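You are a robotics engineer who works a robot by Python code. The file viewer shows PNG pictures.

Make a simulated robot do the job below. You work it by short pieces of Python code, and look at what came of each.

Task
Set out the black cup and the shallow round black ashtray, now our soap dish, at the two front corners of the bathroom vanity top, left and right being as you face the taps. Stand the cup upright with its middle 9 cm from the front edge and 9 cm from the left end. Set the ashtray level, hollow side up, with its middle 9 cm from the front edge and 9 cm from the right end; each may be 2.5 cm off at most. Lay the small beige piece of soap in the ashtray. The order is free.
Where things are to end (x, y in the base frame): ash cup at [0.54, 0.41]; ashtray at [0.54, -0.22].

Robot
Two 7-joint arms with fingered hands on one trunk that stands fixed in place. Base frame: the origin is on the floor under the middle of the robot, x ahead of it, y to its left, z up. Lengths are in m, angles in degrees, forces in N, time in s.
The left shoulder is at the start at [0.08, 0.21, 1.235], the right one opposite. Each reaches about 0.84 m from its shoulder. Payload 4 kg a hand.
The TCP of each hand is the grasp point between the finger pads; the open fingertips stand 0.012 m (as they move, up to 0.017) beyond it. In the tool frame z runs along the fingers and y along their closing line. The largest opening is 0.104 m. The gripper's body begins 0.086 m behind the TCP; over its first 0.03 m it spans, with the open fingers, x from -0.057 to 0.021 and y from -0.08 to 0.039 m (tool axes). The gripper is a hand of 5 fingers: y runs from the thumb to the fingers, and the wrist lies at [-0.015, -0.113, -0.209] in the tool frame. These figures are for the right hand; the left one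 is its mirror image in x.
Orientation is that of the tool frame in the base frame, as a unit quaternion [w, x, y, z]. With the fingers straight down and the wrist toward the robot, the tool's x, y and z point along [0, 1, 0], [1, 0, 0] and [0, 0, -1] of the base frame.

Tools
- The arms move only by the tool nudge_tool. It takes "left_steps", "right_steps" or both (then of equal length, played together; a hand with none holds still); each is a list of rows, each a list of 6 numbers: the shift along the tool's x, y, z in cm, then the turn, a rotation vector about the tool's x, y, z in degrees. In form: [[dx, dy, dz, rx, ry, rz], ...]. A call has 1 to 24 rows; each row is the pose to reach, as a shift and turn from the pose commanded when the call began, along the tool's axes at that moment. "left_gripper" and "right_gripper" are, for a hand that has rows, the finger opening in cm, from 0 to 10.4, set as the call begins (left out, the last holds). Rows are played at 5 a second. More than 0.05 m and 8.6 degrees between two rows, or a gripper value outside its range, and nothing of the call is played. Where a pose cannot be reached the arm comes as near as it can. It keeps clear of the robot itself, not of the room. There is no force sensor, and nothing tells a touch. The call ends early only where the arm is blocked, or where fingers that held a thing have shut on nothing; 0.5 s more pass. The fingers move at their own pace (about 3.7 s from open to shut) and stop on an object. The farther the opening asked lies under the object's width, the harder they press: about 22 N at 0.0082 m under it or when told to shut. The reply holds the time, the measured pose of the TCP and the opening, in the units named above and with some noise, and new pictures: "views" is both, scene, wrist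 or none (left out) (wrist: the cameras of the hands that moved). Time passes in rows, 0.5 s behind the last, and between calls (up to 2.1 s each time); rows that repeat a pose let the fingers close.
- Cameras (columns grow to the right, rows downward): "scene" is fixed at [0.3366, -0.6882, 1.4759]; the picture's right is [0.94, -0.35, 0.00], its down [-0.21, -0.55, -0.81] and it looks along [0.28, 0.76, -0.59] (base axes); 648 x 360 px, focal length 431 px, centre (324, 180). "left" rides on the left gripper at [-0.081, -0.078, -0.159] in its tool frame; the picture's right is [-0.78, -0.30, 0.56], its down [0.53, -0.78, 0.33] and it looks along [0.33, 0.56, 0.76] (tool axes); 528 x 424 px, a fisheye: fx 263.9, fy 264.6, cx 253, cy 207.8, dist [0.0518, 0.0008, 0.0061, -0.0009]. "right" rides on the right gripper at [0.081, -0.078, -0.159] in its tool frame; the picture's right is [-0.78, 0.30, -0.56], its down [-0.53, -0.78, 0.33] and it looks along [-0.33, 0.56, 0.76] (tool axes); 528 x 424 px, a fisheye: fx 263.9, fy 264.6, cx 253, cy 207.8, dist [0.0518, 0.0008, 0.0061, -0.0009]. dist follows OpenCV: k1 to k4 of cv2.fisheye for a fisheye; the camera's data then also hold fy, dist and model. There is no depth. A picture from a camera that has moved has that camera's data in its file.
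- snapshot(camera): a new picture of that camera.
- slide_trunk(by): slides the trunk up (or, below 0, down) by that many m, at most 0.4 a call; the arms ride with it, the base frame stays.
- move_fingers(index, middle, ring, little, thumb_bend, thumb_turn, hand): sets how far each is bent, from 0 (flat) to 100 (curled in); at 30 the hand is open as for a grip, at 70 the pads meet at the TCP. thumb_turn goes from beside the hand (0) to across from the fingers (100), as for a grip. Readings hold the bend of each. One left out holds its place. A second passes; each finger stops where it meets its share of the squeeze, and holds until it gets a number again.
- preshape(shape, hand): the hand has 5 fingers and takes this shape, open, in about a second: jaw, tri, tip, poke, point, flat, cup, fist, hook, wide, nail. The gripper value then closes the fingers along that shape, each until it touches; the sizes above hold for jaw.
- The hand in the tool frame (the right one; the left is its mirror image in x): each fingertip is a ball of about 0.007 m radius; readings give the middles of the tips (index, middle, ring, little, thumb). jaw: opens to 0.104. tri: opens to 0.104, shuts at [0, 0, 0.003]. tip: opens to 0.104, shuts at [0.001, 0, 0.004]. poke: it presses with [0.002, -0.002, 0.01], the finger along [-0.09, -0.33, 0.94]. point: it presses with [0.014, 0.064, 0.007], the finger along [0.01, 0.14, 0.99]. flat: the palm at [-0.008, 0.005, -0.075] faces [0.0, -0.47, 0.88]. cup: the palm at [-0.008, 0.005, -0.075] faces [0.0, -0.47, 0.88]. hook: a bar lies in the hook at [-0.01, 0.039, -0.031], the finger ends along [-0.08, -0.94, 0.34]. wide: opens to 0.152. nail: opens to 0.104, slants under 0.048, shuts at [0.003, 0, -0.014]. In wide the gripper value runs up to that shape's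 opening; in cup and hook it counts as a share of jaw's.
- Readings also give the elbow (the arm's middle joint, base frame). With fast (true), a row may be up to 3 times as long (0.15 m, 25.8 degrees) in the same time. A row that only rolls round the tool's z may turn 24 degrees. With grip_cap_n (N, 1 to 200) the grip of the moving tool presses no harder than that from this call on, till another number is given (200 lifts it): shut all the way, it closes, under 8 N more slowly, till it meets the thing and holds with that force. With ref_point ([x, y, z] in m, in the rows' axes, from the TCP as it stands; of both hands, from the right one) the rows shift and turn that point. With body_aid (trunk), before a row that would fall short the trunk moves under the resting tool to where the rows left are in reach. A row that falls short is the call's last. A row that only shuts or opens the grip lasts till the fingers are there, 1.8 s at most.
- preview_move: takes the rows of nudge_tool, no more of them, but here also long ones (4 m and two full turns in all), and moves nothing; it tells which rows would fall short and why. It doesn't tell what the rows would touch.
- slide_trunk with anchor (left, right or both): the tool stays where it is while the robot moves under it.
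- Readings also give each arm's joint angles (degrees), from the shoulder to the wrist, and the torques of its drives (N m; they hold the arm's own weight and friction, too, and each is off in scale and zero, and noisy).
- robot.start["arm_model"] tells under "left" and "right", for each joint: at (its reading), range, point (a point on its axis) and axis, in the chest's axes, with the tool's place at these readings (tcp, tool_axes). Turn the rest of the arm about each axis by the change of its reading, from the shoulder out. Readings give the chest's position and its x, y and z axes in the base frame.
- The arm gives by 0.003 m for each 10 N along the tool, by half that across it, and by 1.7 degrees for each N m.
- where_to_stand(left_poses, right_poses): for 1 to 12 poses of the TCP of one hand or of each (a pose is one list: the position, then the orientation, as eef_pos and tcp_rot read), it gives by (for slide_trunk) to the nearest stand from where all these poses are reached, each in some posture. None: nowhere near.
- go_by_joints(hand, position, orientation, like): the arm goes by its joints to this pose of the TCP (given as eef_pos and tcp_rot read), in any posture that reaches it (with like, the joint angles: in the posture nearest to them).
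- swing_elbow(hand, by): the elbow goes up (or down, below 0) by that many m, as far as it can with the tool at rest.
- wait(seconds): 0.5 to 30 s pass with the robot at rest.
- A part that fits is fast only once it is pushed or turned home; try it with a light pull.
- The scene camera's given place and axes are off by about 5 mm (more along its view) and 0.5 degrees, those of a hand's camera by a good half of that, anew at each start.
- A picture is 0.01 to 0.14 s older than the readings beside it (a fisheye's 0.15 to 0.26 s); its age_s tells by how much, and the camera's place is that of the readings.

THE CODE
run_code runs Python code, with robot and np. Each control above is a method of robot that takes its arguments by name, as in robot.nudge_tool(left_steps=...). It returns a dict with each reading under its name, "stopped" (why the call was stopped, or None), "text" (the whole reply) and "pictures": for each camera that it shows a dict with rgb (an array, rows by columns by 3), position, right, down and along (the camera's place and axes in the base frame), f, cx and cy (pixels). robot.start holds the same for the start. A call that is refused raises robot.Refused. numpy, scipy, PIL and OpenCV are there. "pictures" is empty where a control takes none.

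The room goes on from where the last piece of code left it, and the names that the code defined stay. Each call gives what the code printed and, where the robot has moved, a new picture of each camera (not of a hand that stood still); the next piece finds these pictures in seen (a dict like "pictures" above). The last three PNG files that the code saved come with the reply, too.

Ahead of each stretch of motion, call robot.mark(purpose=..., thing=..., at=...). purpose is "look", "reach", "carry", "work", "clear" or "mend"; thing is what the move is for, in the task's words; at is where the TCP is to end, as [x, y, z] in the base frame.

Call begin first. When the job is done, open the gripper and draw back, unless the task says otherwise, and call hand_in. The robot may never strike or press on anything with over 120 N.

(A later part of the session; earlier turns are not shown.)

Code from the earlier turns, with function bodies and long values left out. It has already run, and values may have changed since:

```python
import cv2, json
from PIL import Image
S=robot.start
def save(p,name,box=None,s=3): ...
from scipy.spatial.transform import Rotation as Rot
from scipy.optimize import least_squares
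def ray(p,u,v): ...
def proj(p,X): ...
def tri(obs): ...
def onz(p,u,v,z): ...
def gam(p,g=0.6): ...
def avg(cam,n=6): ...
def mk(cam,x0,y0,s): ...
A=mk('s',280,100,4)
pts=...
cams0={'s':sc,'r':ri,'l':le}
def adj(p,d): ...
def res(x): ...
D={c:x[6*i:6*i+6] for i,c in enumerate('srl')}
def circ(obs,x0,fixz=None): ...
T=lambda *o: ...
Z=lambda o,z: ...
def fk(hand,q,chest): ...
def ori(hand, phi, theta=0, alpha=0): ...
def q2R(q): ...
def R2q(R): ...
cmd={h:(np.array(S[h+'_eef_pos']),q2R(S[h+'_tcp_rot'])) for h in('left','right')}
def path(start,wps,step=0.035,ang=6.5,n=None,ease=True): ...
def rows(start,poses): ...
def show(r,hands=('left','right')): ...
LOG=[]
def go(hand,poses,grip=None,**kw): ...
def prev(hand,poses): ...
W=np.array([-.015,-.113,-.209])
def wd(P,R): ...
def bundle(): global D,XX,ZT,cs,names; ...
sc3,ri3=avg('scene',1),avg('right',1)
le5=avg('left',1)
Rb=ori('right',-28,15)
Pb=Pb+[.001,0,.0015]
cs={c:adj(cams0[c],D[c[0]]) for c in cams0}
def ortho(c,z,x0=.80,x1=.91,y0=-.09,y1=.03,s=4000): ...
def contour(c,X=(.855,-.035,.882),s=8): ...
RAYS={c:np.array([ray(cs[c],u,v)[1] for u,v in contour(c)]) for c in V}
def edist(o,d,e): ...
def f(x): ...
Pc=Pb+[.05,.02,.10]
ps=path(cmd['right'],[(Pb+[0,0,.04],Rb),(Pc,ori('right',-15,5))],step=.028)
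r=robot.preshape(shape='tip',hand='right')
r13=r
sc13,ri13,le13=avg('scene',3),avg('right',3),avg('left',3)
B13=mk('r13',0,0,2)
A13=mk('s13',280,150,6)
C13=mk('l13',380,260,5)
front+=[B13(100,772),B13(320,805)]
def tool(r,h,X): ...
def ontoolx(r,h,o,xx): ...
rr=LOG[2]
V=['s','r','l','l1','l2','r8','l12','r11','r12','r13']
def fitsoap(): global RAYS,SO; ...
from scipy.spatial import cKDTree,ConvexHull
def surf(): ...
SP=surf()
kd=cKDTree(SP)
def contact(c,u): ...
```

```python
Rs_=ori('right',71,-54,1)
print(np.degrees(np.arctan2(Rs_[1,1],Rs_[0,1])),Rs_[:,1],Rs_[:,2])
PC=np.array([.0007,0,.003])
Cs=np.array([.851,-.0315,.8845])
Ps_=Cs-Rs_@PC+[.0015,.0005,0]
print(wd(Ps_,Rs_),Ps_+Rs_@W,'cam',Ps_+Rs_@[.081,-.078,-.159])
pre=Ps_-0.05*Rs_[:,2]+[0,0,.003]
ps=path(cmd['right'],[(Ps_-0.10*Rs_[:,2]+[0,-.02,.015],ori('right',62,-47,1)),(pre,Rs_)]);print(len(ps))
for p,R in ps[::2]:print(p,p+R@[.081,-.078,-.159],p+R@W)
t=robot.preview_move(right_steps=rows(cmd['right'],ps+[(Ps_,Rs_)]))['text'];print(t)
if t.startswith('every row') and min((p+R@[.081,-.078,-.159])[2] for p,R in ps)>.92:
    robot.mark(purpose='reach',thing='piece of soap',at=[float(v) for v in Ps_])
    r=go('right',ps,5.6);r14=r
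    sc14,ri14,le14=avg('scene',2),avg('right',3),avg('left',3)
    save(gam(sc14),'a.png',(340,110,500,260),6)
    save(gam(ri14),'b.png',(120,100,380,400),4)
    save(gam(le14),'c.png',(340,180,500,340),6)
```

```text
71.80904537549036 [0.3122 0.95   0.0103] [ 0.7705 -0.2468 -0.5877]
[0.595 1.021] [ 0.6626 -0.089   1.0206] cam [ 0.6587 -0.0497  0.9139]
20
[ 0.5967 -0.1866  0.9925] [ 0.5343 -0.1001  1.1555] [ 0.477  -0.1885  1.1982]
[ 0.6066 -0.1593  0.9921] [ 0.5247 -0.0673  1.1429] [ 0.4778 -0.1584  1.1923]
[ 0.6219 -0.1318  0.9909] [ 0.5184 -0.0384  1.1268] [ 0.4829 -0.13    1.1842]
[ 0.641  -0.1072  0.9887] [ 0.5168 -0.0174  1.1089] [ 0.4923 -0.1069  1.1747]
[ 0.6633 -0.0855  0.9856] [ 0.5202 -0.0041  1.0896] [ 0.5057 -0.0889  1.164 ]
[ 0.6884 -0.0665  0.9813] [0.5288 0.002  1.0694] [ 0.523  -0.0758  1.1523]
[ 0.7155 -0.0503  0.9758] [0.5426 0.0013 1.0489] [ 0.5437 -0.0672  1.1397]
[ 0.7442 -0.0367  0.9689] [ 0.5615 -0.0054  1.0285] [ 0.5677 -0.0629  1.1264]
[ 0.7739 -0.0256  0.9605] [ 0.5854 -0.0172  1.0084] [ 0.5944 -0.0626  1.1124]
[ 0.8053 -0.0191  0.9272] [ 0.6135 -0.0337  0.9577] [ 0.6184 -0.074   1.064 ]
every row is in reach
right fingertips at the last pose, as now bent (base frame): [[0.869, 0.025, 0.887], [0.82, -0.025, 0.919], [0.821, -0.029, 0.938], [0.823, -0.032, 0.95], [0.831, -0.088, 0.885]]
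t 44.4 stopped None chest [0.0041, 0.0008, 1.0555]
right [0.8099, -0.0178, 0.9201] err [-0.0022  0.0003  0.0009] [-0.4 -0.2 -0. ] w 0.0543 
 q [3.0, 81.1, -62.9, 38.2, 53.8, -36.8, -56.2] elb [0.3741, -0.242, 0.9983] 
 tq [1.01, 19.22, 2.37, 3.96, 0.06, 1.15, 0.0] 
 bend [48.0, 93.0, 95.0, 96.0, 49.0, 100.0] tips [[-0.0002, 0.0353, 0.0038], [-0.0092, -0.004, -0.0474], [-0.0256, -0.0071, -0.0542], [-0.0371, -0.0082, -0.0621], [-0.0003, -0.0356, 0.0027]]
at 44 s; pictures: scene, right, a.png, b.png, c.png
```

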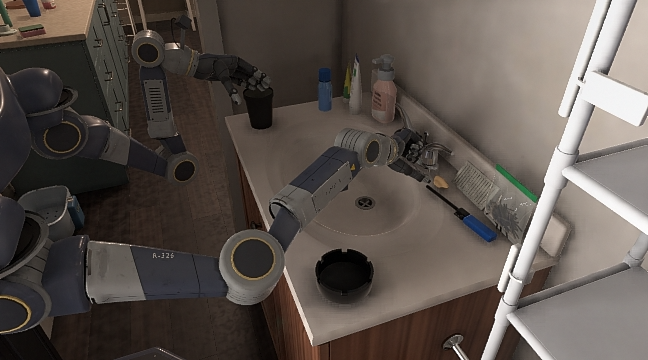

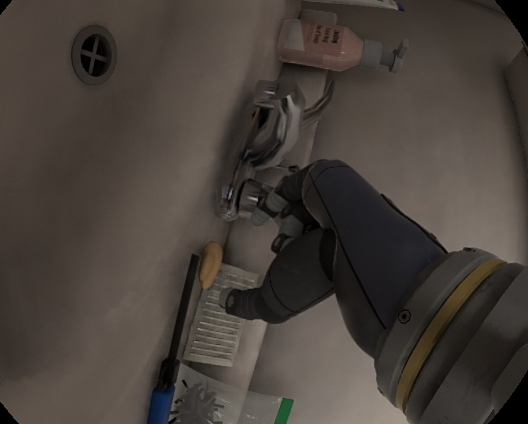

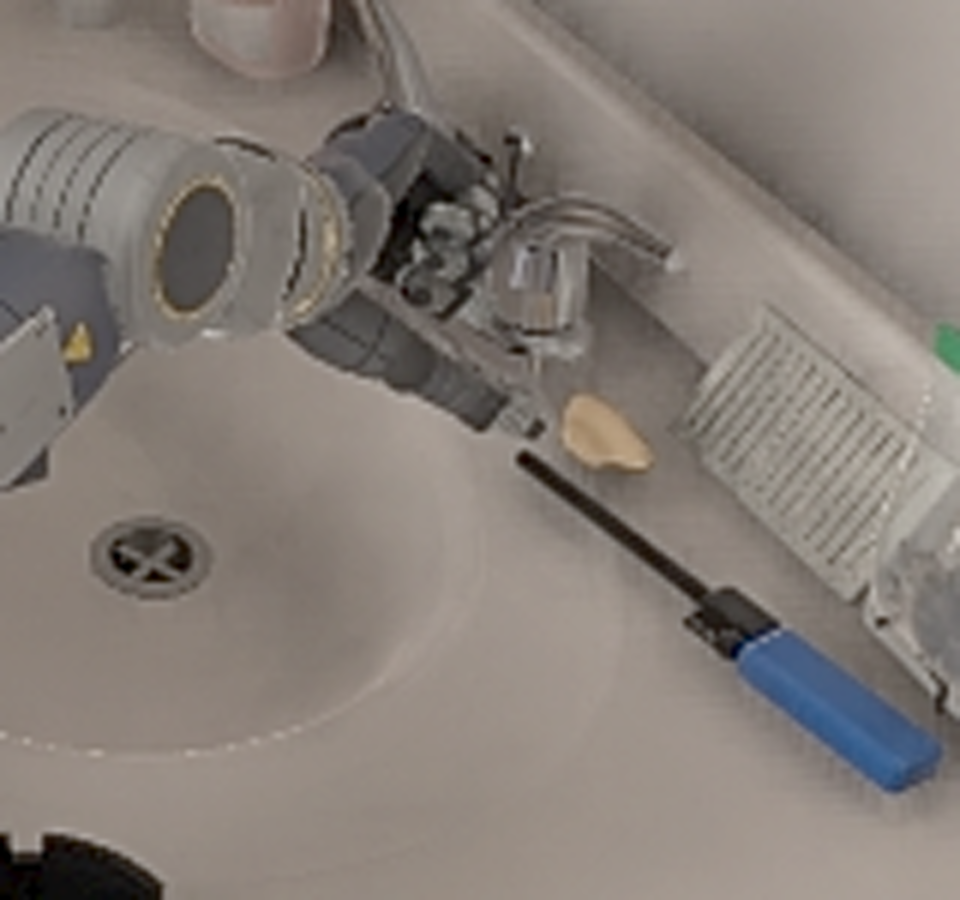

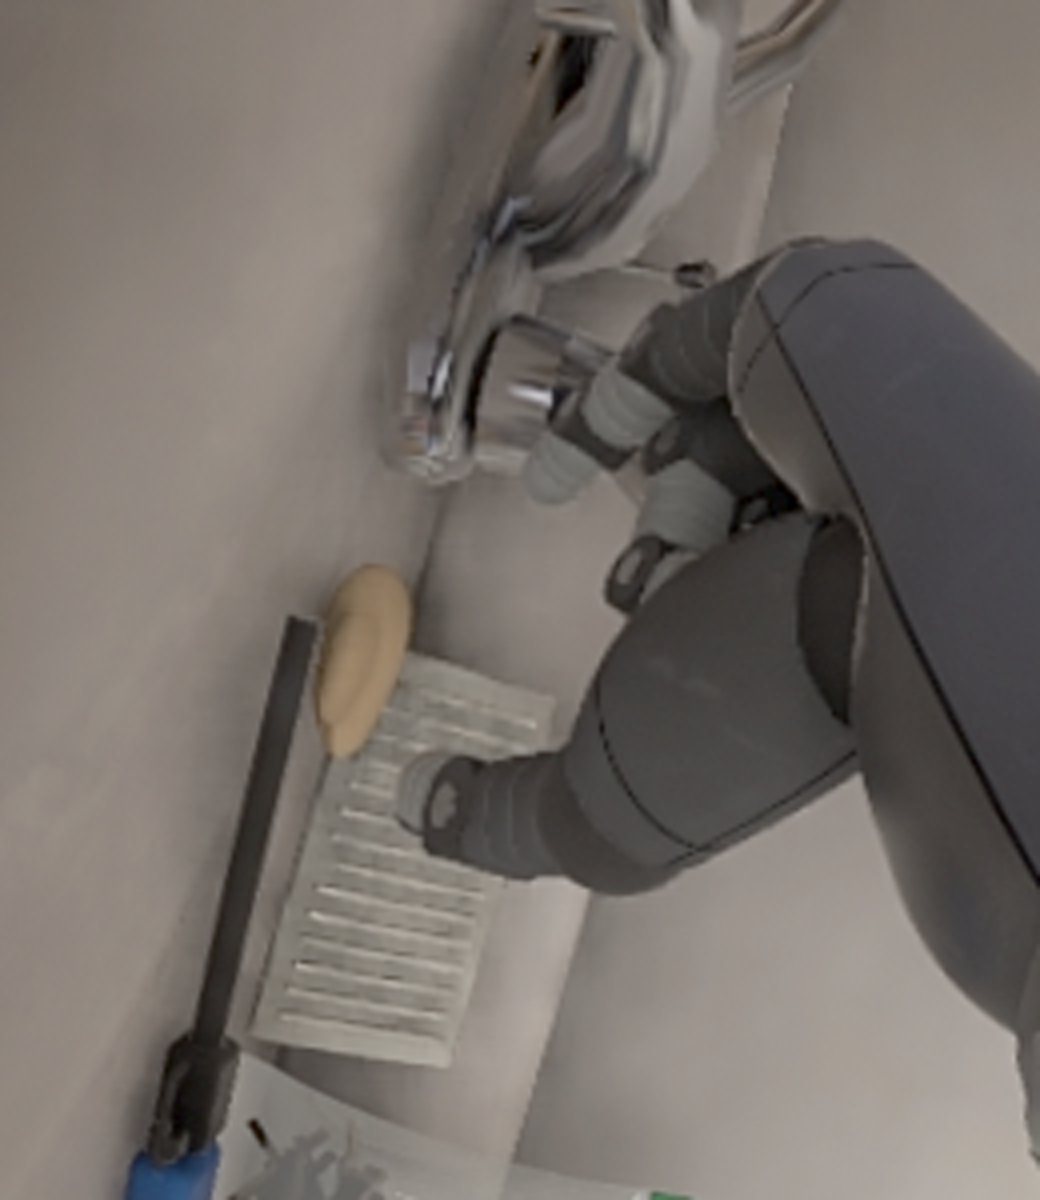

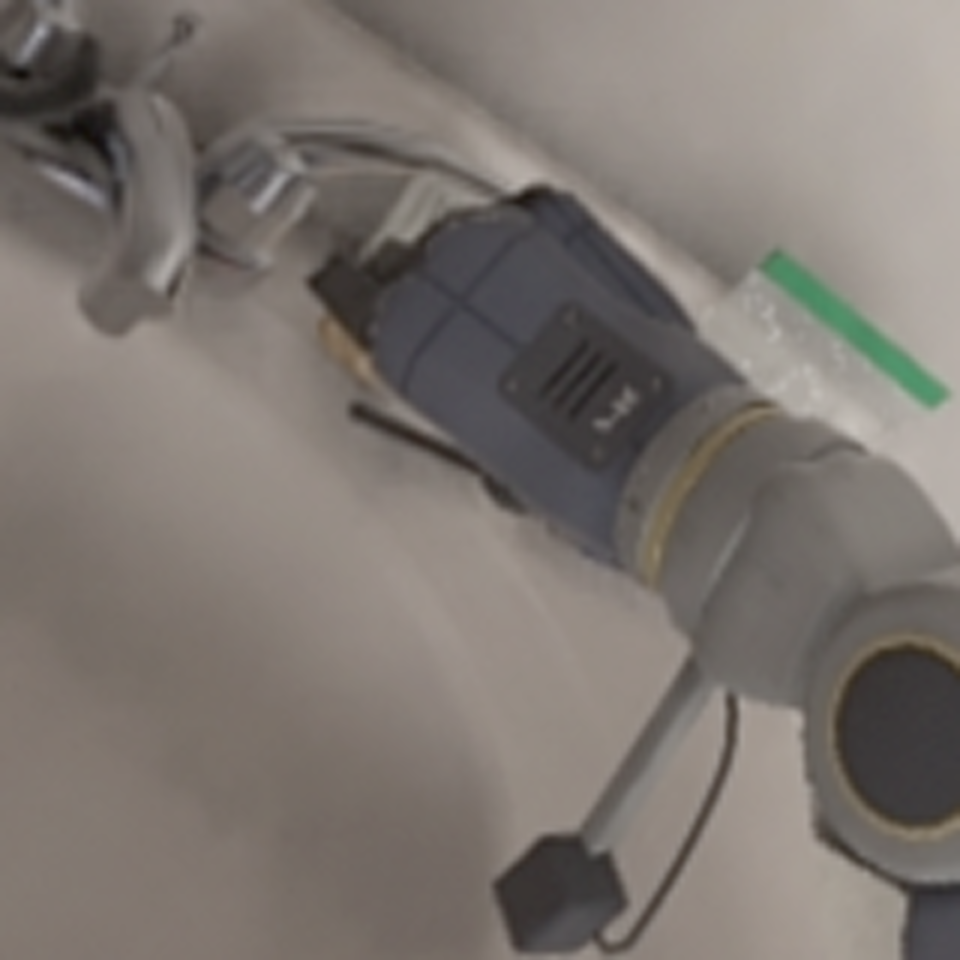

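```python
cams0.update(s14=sc14,r14=ri14,l14=le14);cs={c:adj(cams0[c],D[c[0]]) for c in cams0}
def tipsW(r,h='right'):return np.array(r[h+'_eef_pos'])+np.array(r[h+'_fingertips'])@q2R(r[h+'_tcp_rot']).T
def overlay(c,box,s,r,extra=None):
    im=cv2.resize(gam(cams0[c])[box[1]:box[3],box[0]:box[2]],None,fx=s,fy=s,interpolation=cv2.INTER_CUBIC)
    px=lambda X:((proj(cs[c],X)-box[:2]+.5)*s-.5).round().astype(np.int32)
    cv2.polylines(im,[cv2.convexHull(px(SP))],True,(0,255,0),1)
    g=np.random.default_rng(0).normal(size=(2000,3));g/=np.linalg.norm(g,axis=1)[:,None]
    for X in tipsW(r)[[0,4]]:cv2.polylines(im,[cv2.convexHull(px(X+.007*g))],True,(255,0,0),1)
    for u,v in px(np.array([XX['ltip'],XX['cardbr'],XX['handle']])):cv2.circle(im,(int(u),int(v)),3,(0,0,255),-1)
    return im
Image.fromarray(np.hstack([overlay('r14',(175,180,305,330),6,r14),overlay('s14',(395,130,470,205),12,r14)])).save('a.png')
old=SO.copy();V=V+['r14'];fitsoap()
B14=mk('r14',120,100,4)
o_,d_=ray(cs['r14'],*B14(302,620)[1:]);print('ltip',o_+d_*(.822-o_[0])/d_[0])
o_,d_=ray(cs['r14'],*B14(434,540)[1:]);print('splash foot',[o_+d_*(xx-o_[0])/d_[0] for xx in(.925,.935)])
print(tipsW(r14))
print(tool(r14,'right',ri14['position']),tool(r13,'right',ri13['position']))
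```

```text
78.66163438638722 [ 0.8559 -0.0347  0.8849  0.0085  0.0226  0.0072  0.039  -0.0941  0.07  ] [ 0.8503 -0.0309  0.8821  0.0091  0.0199  0.004  -0.0941 -0.1086 -0.3   ]
{'s': [0.5, -0.2, 0.1], 'r': [-0.7, -0.2, -0.3], 'l': [-0.7, 1.0, -0.6], 'l1': [-0.2, 0.2, -0.5], 'l2': [-0.4, -0.8, -1.4], 'r8': [0.2, 0.5, 0.0], 'l12': [0.0, -0.2, 0.2], 'r11': [1.3, 0.2, 2.3], 'r12': [-0.6, 1.1, -0.7], 'r13': [-0.3, 0.3, -0.7], 'r14': [1.0, -1.7, 1.7]}
ltip [ 0.822  -0.0289  0.8758]
splash foot [array([0.925 , 0.0114, 0.8731]), array([0.935 , 0.013 , 0.8707])]
[[ 0.824   0.0147  0.9182]
 [ 0.7771 -0.0114  0.9552]
 [ 0.78   -0.0157  0.9725]
 [ 0.7799 -0.0169  0.9864]
 [ 0.801  -0.0524  0.9186]]
[ 0.0818 -0.0778 -0.1581] [ 0.0813 -0.0786 -0.1604]
at 44 s; pictures: a.png
```

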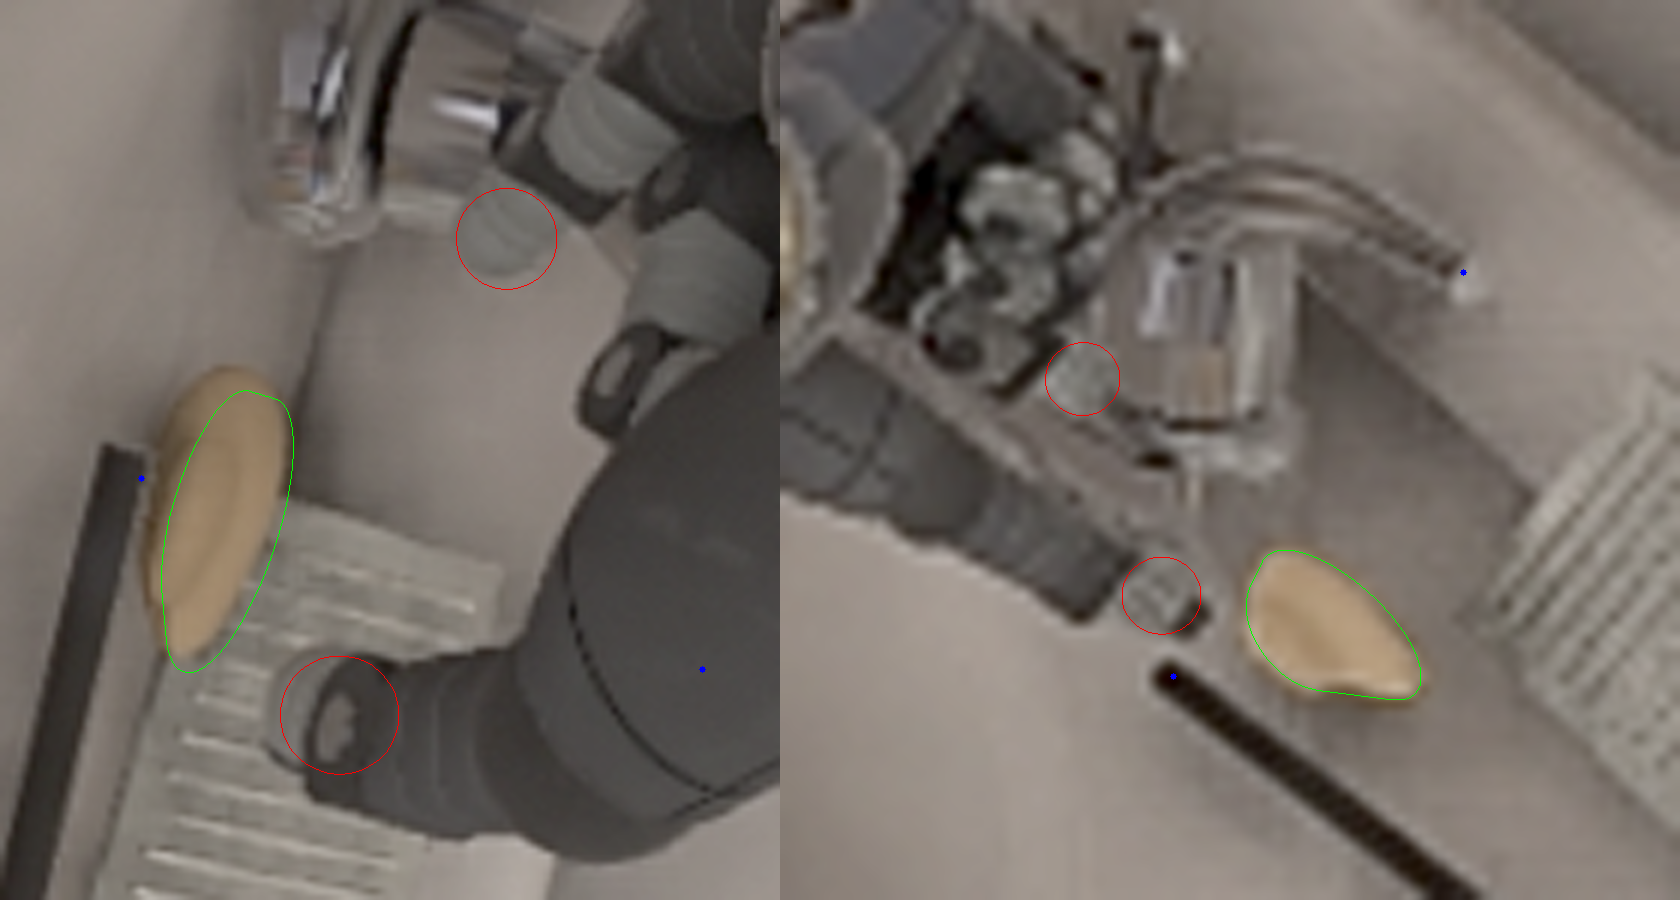

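```python
pts['ltip'].append(B14(302,622));pts['cardbr'].append(B14(250,1038));pts['cardtr'].append(B14(449,1067));pts['cardtl'].append(B14(556,697));pts['drain'].append(('r14',94,54.5));pts['gl'].append(('r14',293.5,399))
bundle();fitsoap();SP=surf();kd=cKDTree(SP)
Image.fromarray(np.hstack([overlay('r14',(175,180,305,330),6,r14),overlay('s14',(395,130,470,205),12,r14)])).save('a.png')
u=Rs_[:,1]
for z_ in [.880,.882,.884,.886]:
    row=[]
    for x_ in np.arange(.847,.8575,.0015):
        cc=contact(np.array([x_,-.0315,z_]),u);row.append('%4.1f,%4.1f %2.0f/%2.0f'%(cc[0][0]*1e3,cc[1][0]*1e3,cc[0][1],cc[1][1]))
    print(z_,' | '.join(row))
```

```text
154.4791642885112 [[-0.0065 -0.0046 -0.0055 -0.0108 -0.005   0.0057]
 [-0.0003  0.0006 -0.007  -0.0051  0.0059 -0.005 ]
 [-0.0008 -0.0002  0.0059 -0.0026 -0.0006  0.0008]] [ 0.8675  0.4485 -0.3054  0.4964 -0.0061]
drain [0.7332 0.0955 0.7534]
corner [ 0.4487 -0.3031  0.87  ]
soap [ 0.8561 -0.0339  0.8809]
ltip [ 0.8232 -0.0302  0.8756]
cuphole [ 0.6587 -0.209   0.9475]
cardtl [ 0.9252 -0.0263  0.9211]
cardtr [ 0.9245 -0.1408  0.9218]
cardbl [ 0.8891 -0.0288  0.876 ]
cardbr [ 0.89   -0.1409  0.8725]
handle [ 0.8708 -0.0332  0.9589]
gl [ 0.8931 -0.1472  0.9964]
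n1 [ 0.8306 -0.2417  0.9022]
n2 [ 0.8081 -0.2838  0.9018]
hole2 [ 0.5923 -0.211   0.9493]
gr [ 0.8882 -0.2625  0.9963]
thumb [ 0.5695 -0.1898  0.9946]
80.08920379085423 [ 0.8568 -0.0339  0.8826  0.0082  0.0227  0.0074  0.0376 -0.1102  0.0625] [ 0.8514 -0.0302  0.8799  0.0096  0.0198  0.0042 -0.0789 -0.0657 -0.2977]
{'s': [0.2, 0.4, 0.5], 'r': [-0.5, 0.0, -0.0], 'l': [-1.1, 0.1, -0.6], 'l1': [0.2, -0.1, -0.1], 'l2': [-0.1, -1.2, -1.3], 'r8': [0.2, -0.4, -0.3], 'l12': [0.6, -0.4, 1.4], 'r11': [1.0, 0.1, 1.7], 'r12': [-1.0, 1.0, -1.3], 'r13': [-0.2, 0.4, -0.7], 'r14': [0.7, 0.1, 0.9]}
0.88 23.4,28.7 21/21 | 24.3,28.6 15/15 | 25.0,28.3 10/12 | 25.5,27.8 10/12 | 25.8,27.2 13/15 | 26.0,26.3 18/20 | 26.5,25.3 40/26 | 28.1,24.1 36/33
0.882 23.5,28.6 20/16 | 24.4,28.4 14/11 | 25.1,28.0  7/ 6 | 25.6,27.5  5/11 | 26.0,26.7 10/16 | 26.1,25.8 16/23 | 26.8,24.7 37/29 | 28.3,23.4 34/39
0.884 23.0,28.6 29/17 | 24.0,28.4 24/10 | 24.7,28.1 21/ 6 | 25.2,27.5 20/ 8 | 25.6,26.7 21/15 | 25.7,25.8 25/22 | 26.6,24.7 40/28 | 28.1,23.4 35/33
0.886 21.9,28.2 43/24 | 22.9,28.0 38/19 | 23.7,27.6 36/17 | 24.2,27.1 35/19 | 24.5,26.3 36/22 | 24.7,25.4 38/27 | 25.9,24.3 44/31 | 27.5,22.9 41/38
at 44 s; pictures: a.png
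```

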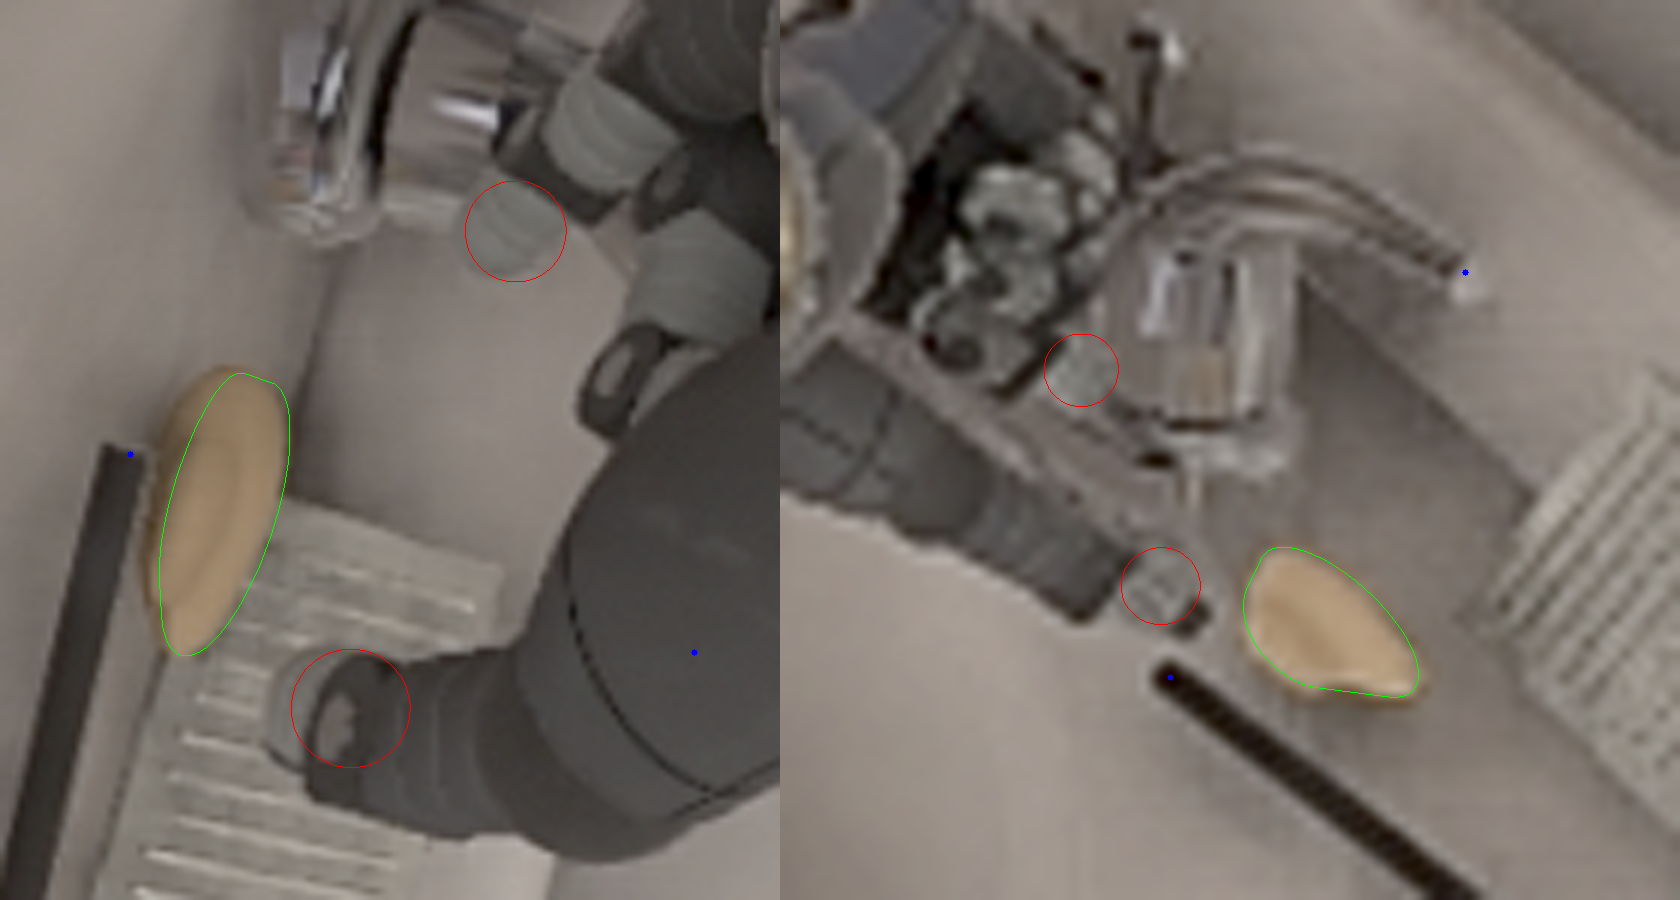

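```python
Ps_=np.array([.8532,-.030,.882])-Rs_@PC
robot.mark(purpose='reach',thing='piece of soap',at=[float(v) for v in Ps_])
ps=path(cmd['right'],[(Ps_+[-.006,.002,.011],Rs_),(Ps_,Rs_)],n=7)
t=robot.preview_move(right_steps=rows(cmd['right'],ps))['text'];print(t)
if t.startswith('every'):
    r=go('right',ps);r15=r
    sc15,ri15,le15=avg('scene',2),avg('right',3),avg('left',3)
    cams0.update(s15=sc15,r15=ri15,l15=le15);cs={c:adj(cams0[c],D[c[0]]) for c in cams0}
    Image.fromarray(np.hstack([overlay('r15',(185,170,315,320),6,r15),overlay('s15',(400,140,475,215),12,r15)])).save('a.png')
    save(gam(le15),'c.png',(340,180,500,340),6)
    print(tipsW(r15))
```

```text
every row is in reach
right fingertips at the last pose, as now bent (base frame): [[0.863, 0.003, 0.883], [0.817, -0.023, 0.92], [0.819, -0.027, 0.937], [0.819, -0.029, 0.951], [0.84, -0.064, 0.883]]
t 46.3 stopped None chest [0.0021, 0.0, 1.0546]
right [0.851, -0.0294, 0.8873] err [-0.0003 -0.      0.003 ] [ 0.  -0.4 -0.1] w 0.0529 
 q [-7.0, 83.2, -53.8, 11.8, 68.9, -28.5, -83.7] elb [0.3743, -0.1903, 1.0089] 
 tq [-1.24, 18.16, 0.15, 5.18, 0.55, 0.36, 0.01] 
 bend [50.0, 93.0, 95.0, 96.0, 49.0, 100.0] tips [[-0.0007, 0.0328, 0.004], [-0.0092, -0.004, -0.0474], [-0.0256, -0.0071, -0.0542], [-0.0371, -0.0082, -0.0621], [-0.0003, -0.0356, 0.0027]]
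[[ 0.8648  0.0006  0.8859]
 [ 0.8181 -0.0232  0.9223]
 [ 0.8209 -0.0276  0.9396]
 [ 0.8208 -0.0289  0.9535]
 [ 0.8421 -0.0639  0.8855]]
at 46 s; pictures: scene, right, a.png, c.png
```

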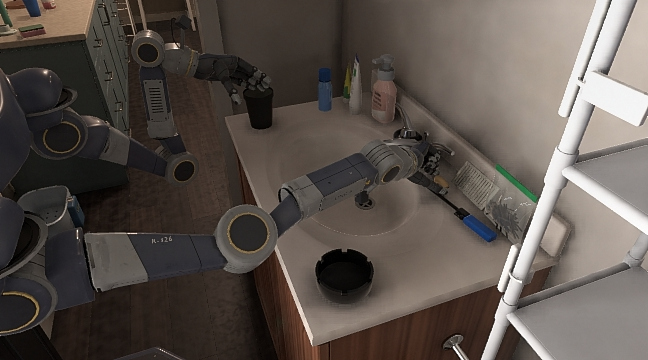

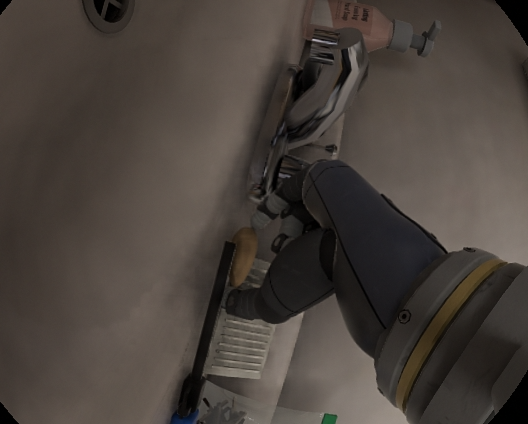

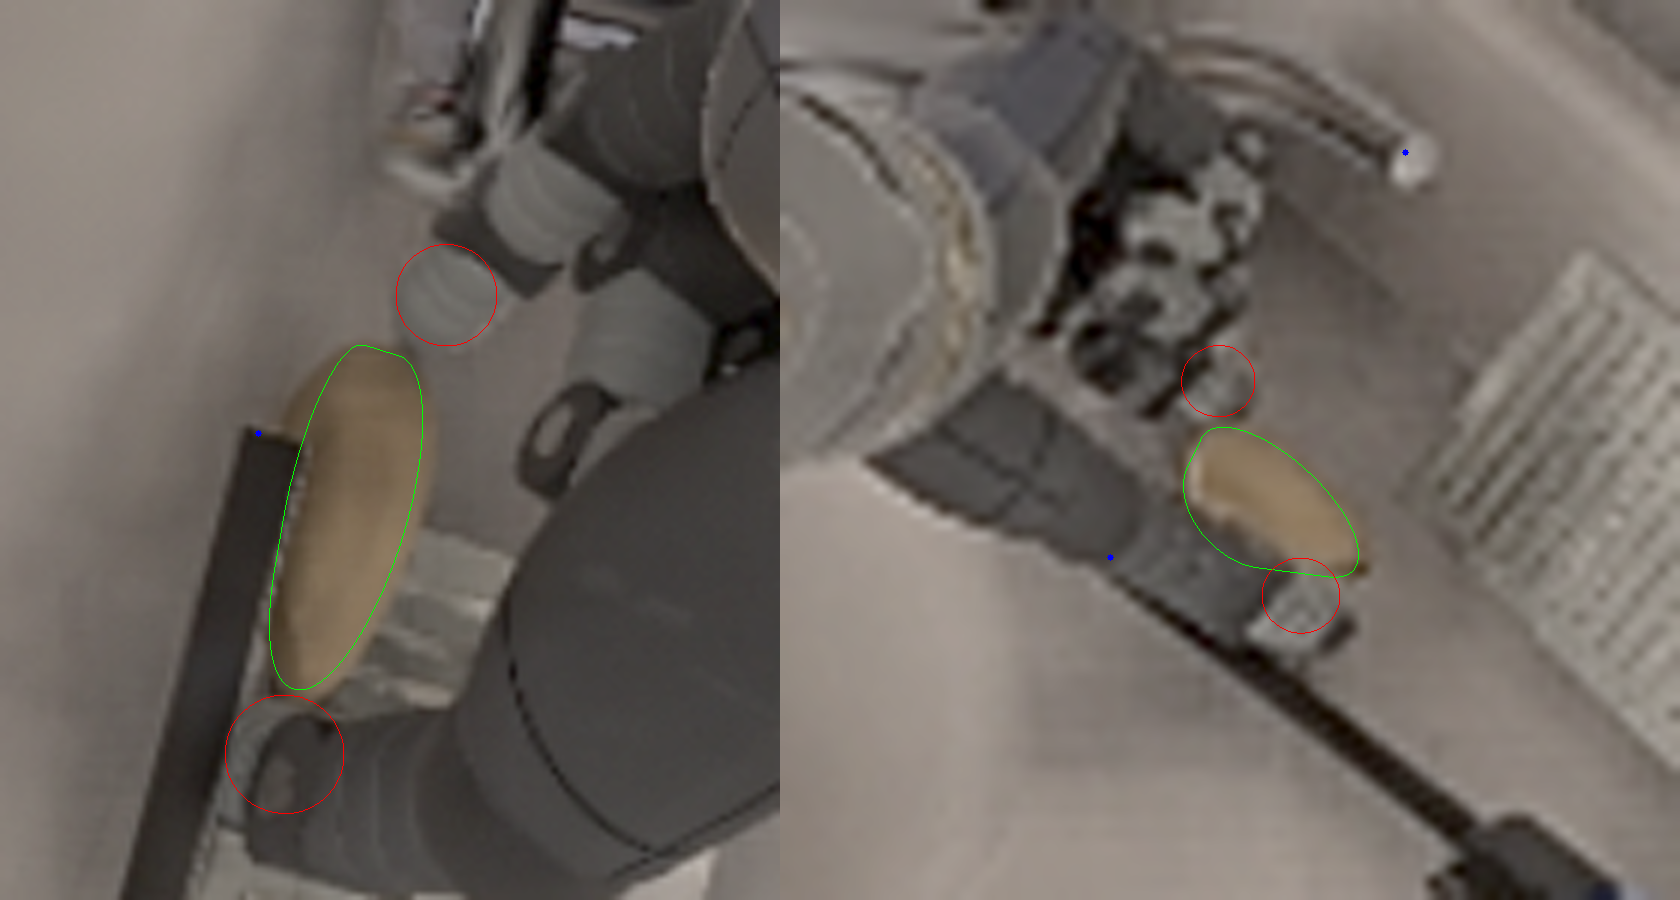

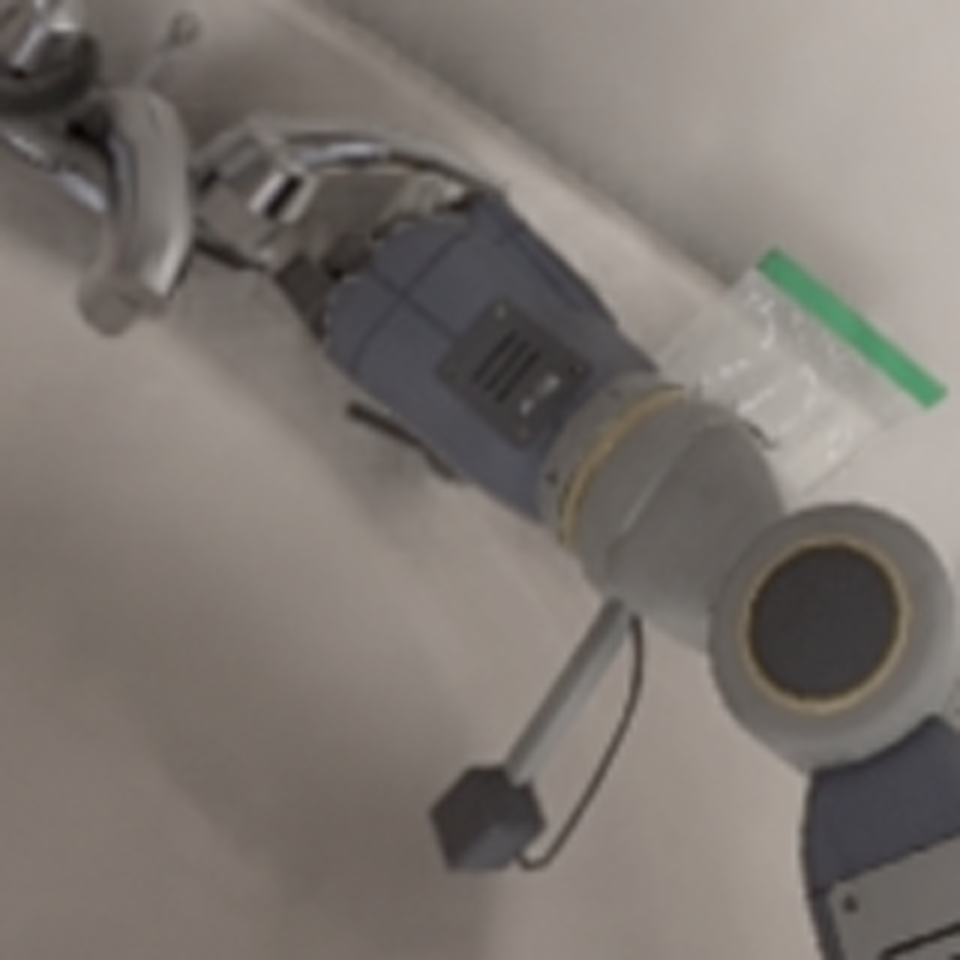

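```python
p0,R0=cmd['right'];th=np.array([0,-.0356,.003]);piv=p0+R0@th
yh=R0[:,1];a_=np.cross(yh,[0,0,1.]);a_/=np.linalg.norm(a_)
dR=Rot.from_euler('z',2.5,degrees=True).as_matrix()@Rot.from_rotvec(-a_*np.radians(5.0)).as_matrix()@Rot.from_rotvec(-yh*np.radians(3.5)).as_matrix()
R1=dR@R0;p1=piv-R1@th+[0,.001,.0005]
print(R1[:,1],R1[:,2],wd(p0,R0),wd(p1,R1),'cam',p1+R1@[.081,-.078,-.159])
ps=path(cmd['right'],[(p1,R1)],n=3)
t=robot.preview_move(right_steps=rows(cmd['right'],ps))['text'];print(t)
def look(tag,r):
    global cs
    cams0.update({'s'+tag:avg('scene',2),'r'+tag:avg('right',3),'l'+tag:avg('left',2)});cs={c:adj(cams0[c],D[c[0]]) for c in cams0}
    Image.fromarray(np.hstack([overlay('r'+tag,(185,170,315,320),6,r),overlay('s'+tag,(400,140,475,215),12,r)])).save('a.png')
    print(tipsW(r)[[0,4]])
if t.startswith('every') and R1[2,1]<0 and R1[2,2]>R0[2,2]:
    r=go('right',ps);look('16',r)
```

```text
[ 0.2696  0.9599 -0.0769] [ 0.8008 -0.2679 -0.5356] [0.596 1.018] [0.593 1.015] cam [ 0.658  -0.0535  0.9046]
every row is in reach
right fingertips at the last pose, as now bent (base frame): [[0.86, 0.002, 0.879], [0.814, -0.02, 0.915], [0.815, -0.022, 0.933], [0.816, -0.022, 0.947], [0.84, -0.063, 0.883]]
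t 47.2 stopped None chest [0.0027, 0.0002, 1.0565]
right [0.8501, -0.0322, 0.889] err [ 0.0004 -0.0042  0.0074] [ 0.9 -0.6 -0.7] w 0.0544 
 q [-6.2, 82.5, -55.9, 14.5, 66.1, -28.5, -84.5] elb [0.3778, -0.1953, 1.0037] 
 tq [-5.46, 11.66, -0.38, 4.88, 0.83, -1.63, -0.05] 
 bend [49.0, 93.0, 95.0, 96.0, 48.0, 100.0] tips [[-0.0007, 0.0328, 0.004], [-0.0092, -0.004, -0.0474], [-0.0256, -0.0071, -0.0542], [-0.0371, -0.0082, -0.0621], [-0.0003, -0.0356, 0.0027]]
[[ 0.863  -0.002   0.8855]
 [ 0.8424 -0.067   0.8899]]
at 47 s; pictures: scene, right, a.png
```

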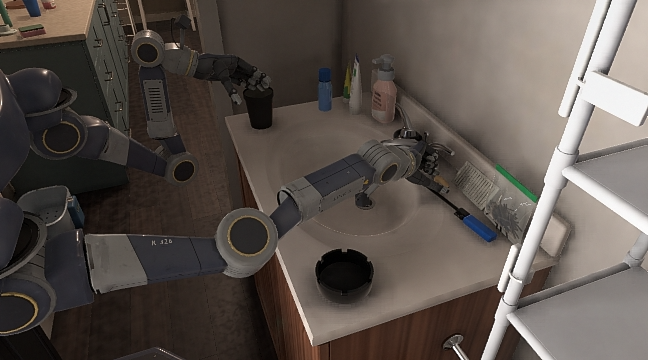

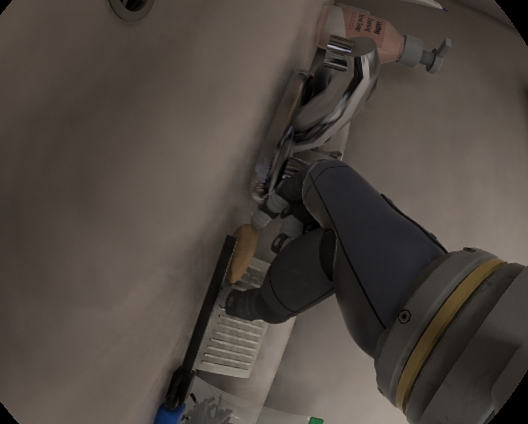

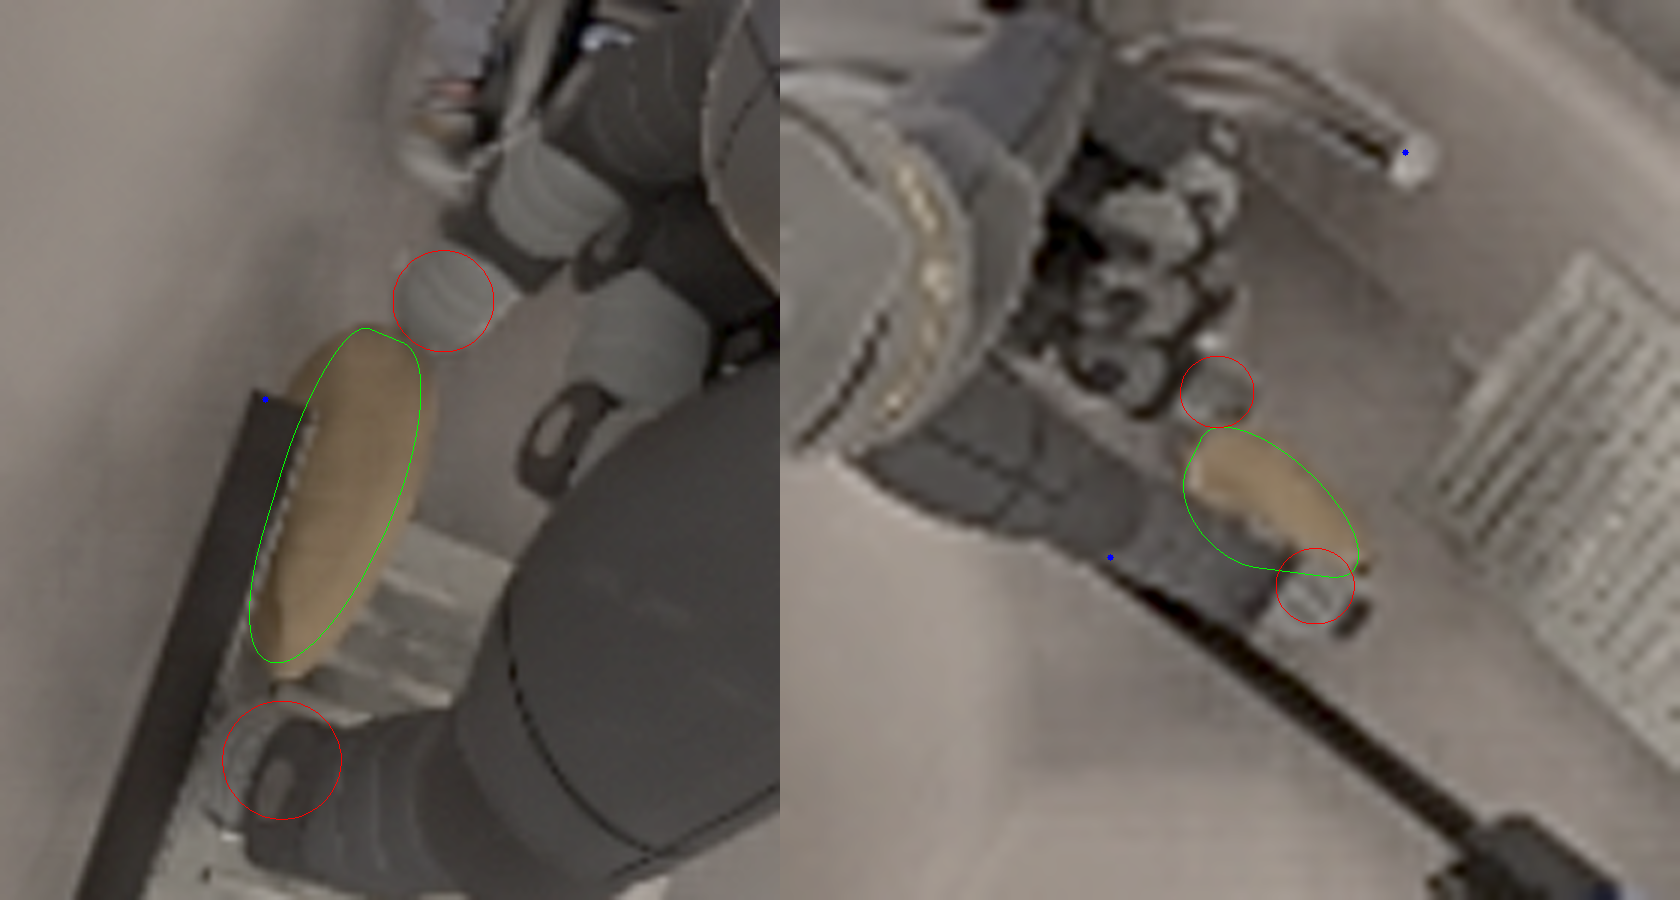

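```python
r16=r
def jac(r):
    q=np.array(r['right_joint angles']);ch=np.array(r['chest position']);p,R,_=fk('right',q,ch);J=np.zeros((6,7))
    for i in range(7):
        dq=q.copy();dq[i]+=.01;p2,R2,_=fk('right',dq,ch);J[:3,i]=(p2-p)/np.radians(.01);J[3:,i]=Rot.from_matrix(R2@R.T).as_rotvec()/np.radians(.01)
    return J,p,R
# gravity model from free readings
def greg(r):
    q=np.array(r['right_joint angles'])
    def hs(q):
        p,R,P=fk('right',q,np.zeros(3));return np.array([P[3][2],P[5][2],R[2,0],R[2,1],R[2,2]])
    return np.array([(hs(q+np.eye(7)[i]*.01)-hs(q))/np.radians(.01) for i in range(7)])
free=[S,r13,r14]+[LOG[i] for i in (7,8,12,13)]
G=np.vstack([greg(a) for a in free]);tq=np.concatenate([a['right_joint torques'] for a in free])
g=np.linalg.lstsq(G,tq,rcond=None)[0];print(g,np.round((tq-G@g).reshape(-1,7),2))
def force(r,pt):
    J,p,R=jac(r);e=-(np.array(r['right_joint torques'])-greg(r)@g);d=R@pt
    Jp=J[:3]+np.cross(J[3:].T,d).T;w=1/np.array([.5,.6,.3,.4,.1,.1,.04])
    Aw=np.vstack([Jp.T*w[:,None],np.eye(3)/15]);F=np.linalg.lstsq(Aw,np.r_[e*w,0,0,0],rcond=None)[0]
    return np.round(F,1),round(float(np.linalg.norm((Jp.T@F-e)*w)),1)
for rr in (r15,r16):
    for n,pt in dict(tip=[.006,.036,.007],dip=[.008,.045,-.016],pip=[.012,.047,-.038],mcp=[.02,.04,-.075],thumb=[.012,-.045,-.018],cam=[.09,-.08,-.15]).items():print(n,*force(rr,np.array(pt)))
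ims=[ortho(c,.882,.80,.91,-.045,.075) for c in ['s13','r','l','l1','r13','l12']]
Image.fromarray(np.vstack([np.hstack(ims[i:i+3]) for i in (0,3)])).save('a.png')
save(gam(cams0['r16'],.5),'b.png',(225,150,315,250),10)
save(gam(cams0['l16'],.5),'c.png',(360,190,430,260),12)
```

```text
[27.0872 19.5898 -0.3579  1.0035  1.0701] [[ 0.82 -0.06 -0.96  0.45  0.32 -0.18  0.18]
 [ 0.84  0.17 -0.53  0.46  0.33 -0.06  0.15]
 [ 1.   -0.46 -0.96  0.7   0.22 -0.3  -0.  ]
 [ 0.9  -0.41 -0.33  1.2   0.46 -0.16  0.22]
 [ 0.3   1.08 -0.33  0.71  0.49  0.05  0.14]
 [ 0.53  0.11 -0.48  0.7   0.34  0.02  0.18]
 [ 1.   -0.59 -0.58  0.81  0.24  0.05  0.24]]
tip [ 3.6 -1.3  2.2] 3.5
dip [ 4.3 -1.3  2.1] 3.2
pip [ 4.7 -1.4  1.9] 3.8
mcp [ 5.6 -1.4  1.4] 5.0
thumb [ 3.6 -0.3  1.9] 7.5
cam [8.3 0.7 2.6] 4.3
tip [ 5.6 -4.7 10.1] 8.1
dip [ 7.6 -5.3  9.9] 2.7
pip [ 9.2 -5.6  9.5] 3.9
mcp [12.3 -5.8  8.4] 9.0
thumb [ 6.8 -1.   7.6] 23.4
cam [23.1  3.5 10.1] 12.5
at 47 s; pictures: a.png, b.png, c.png
```

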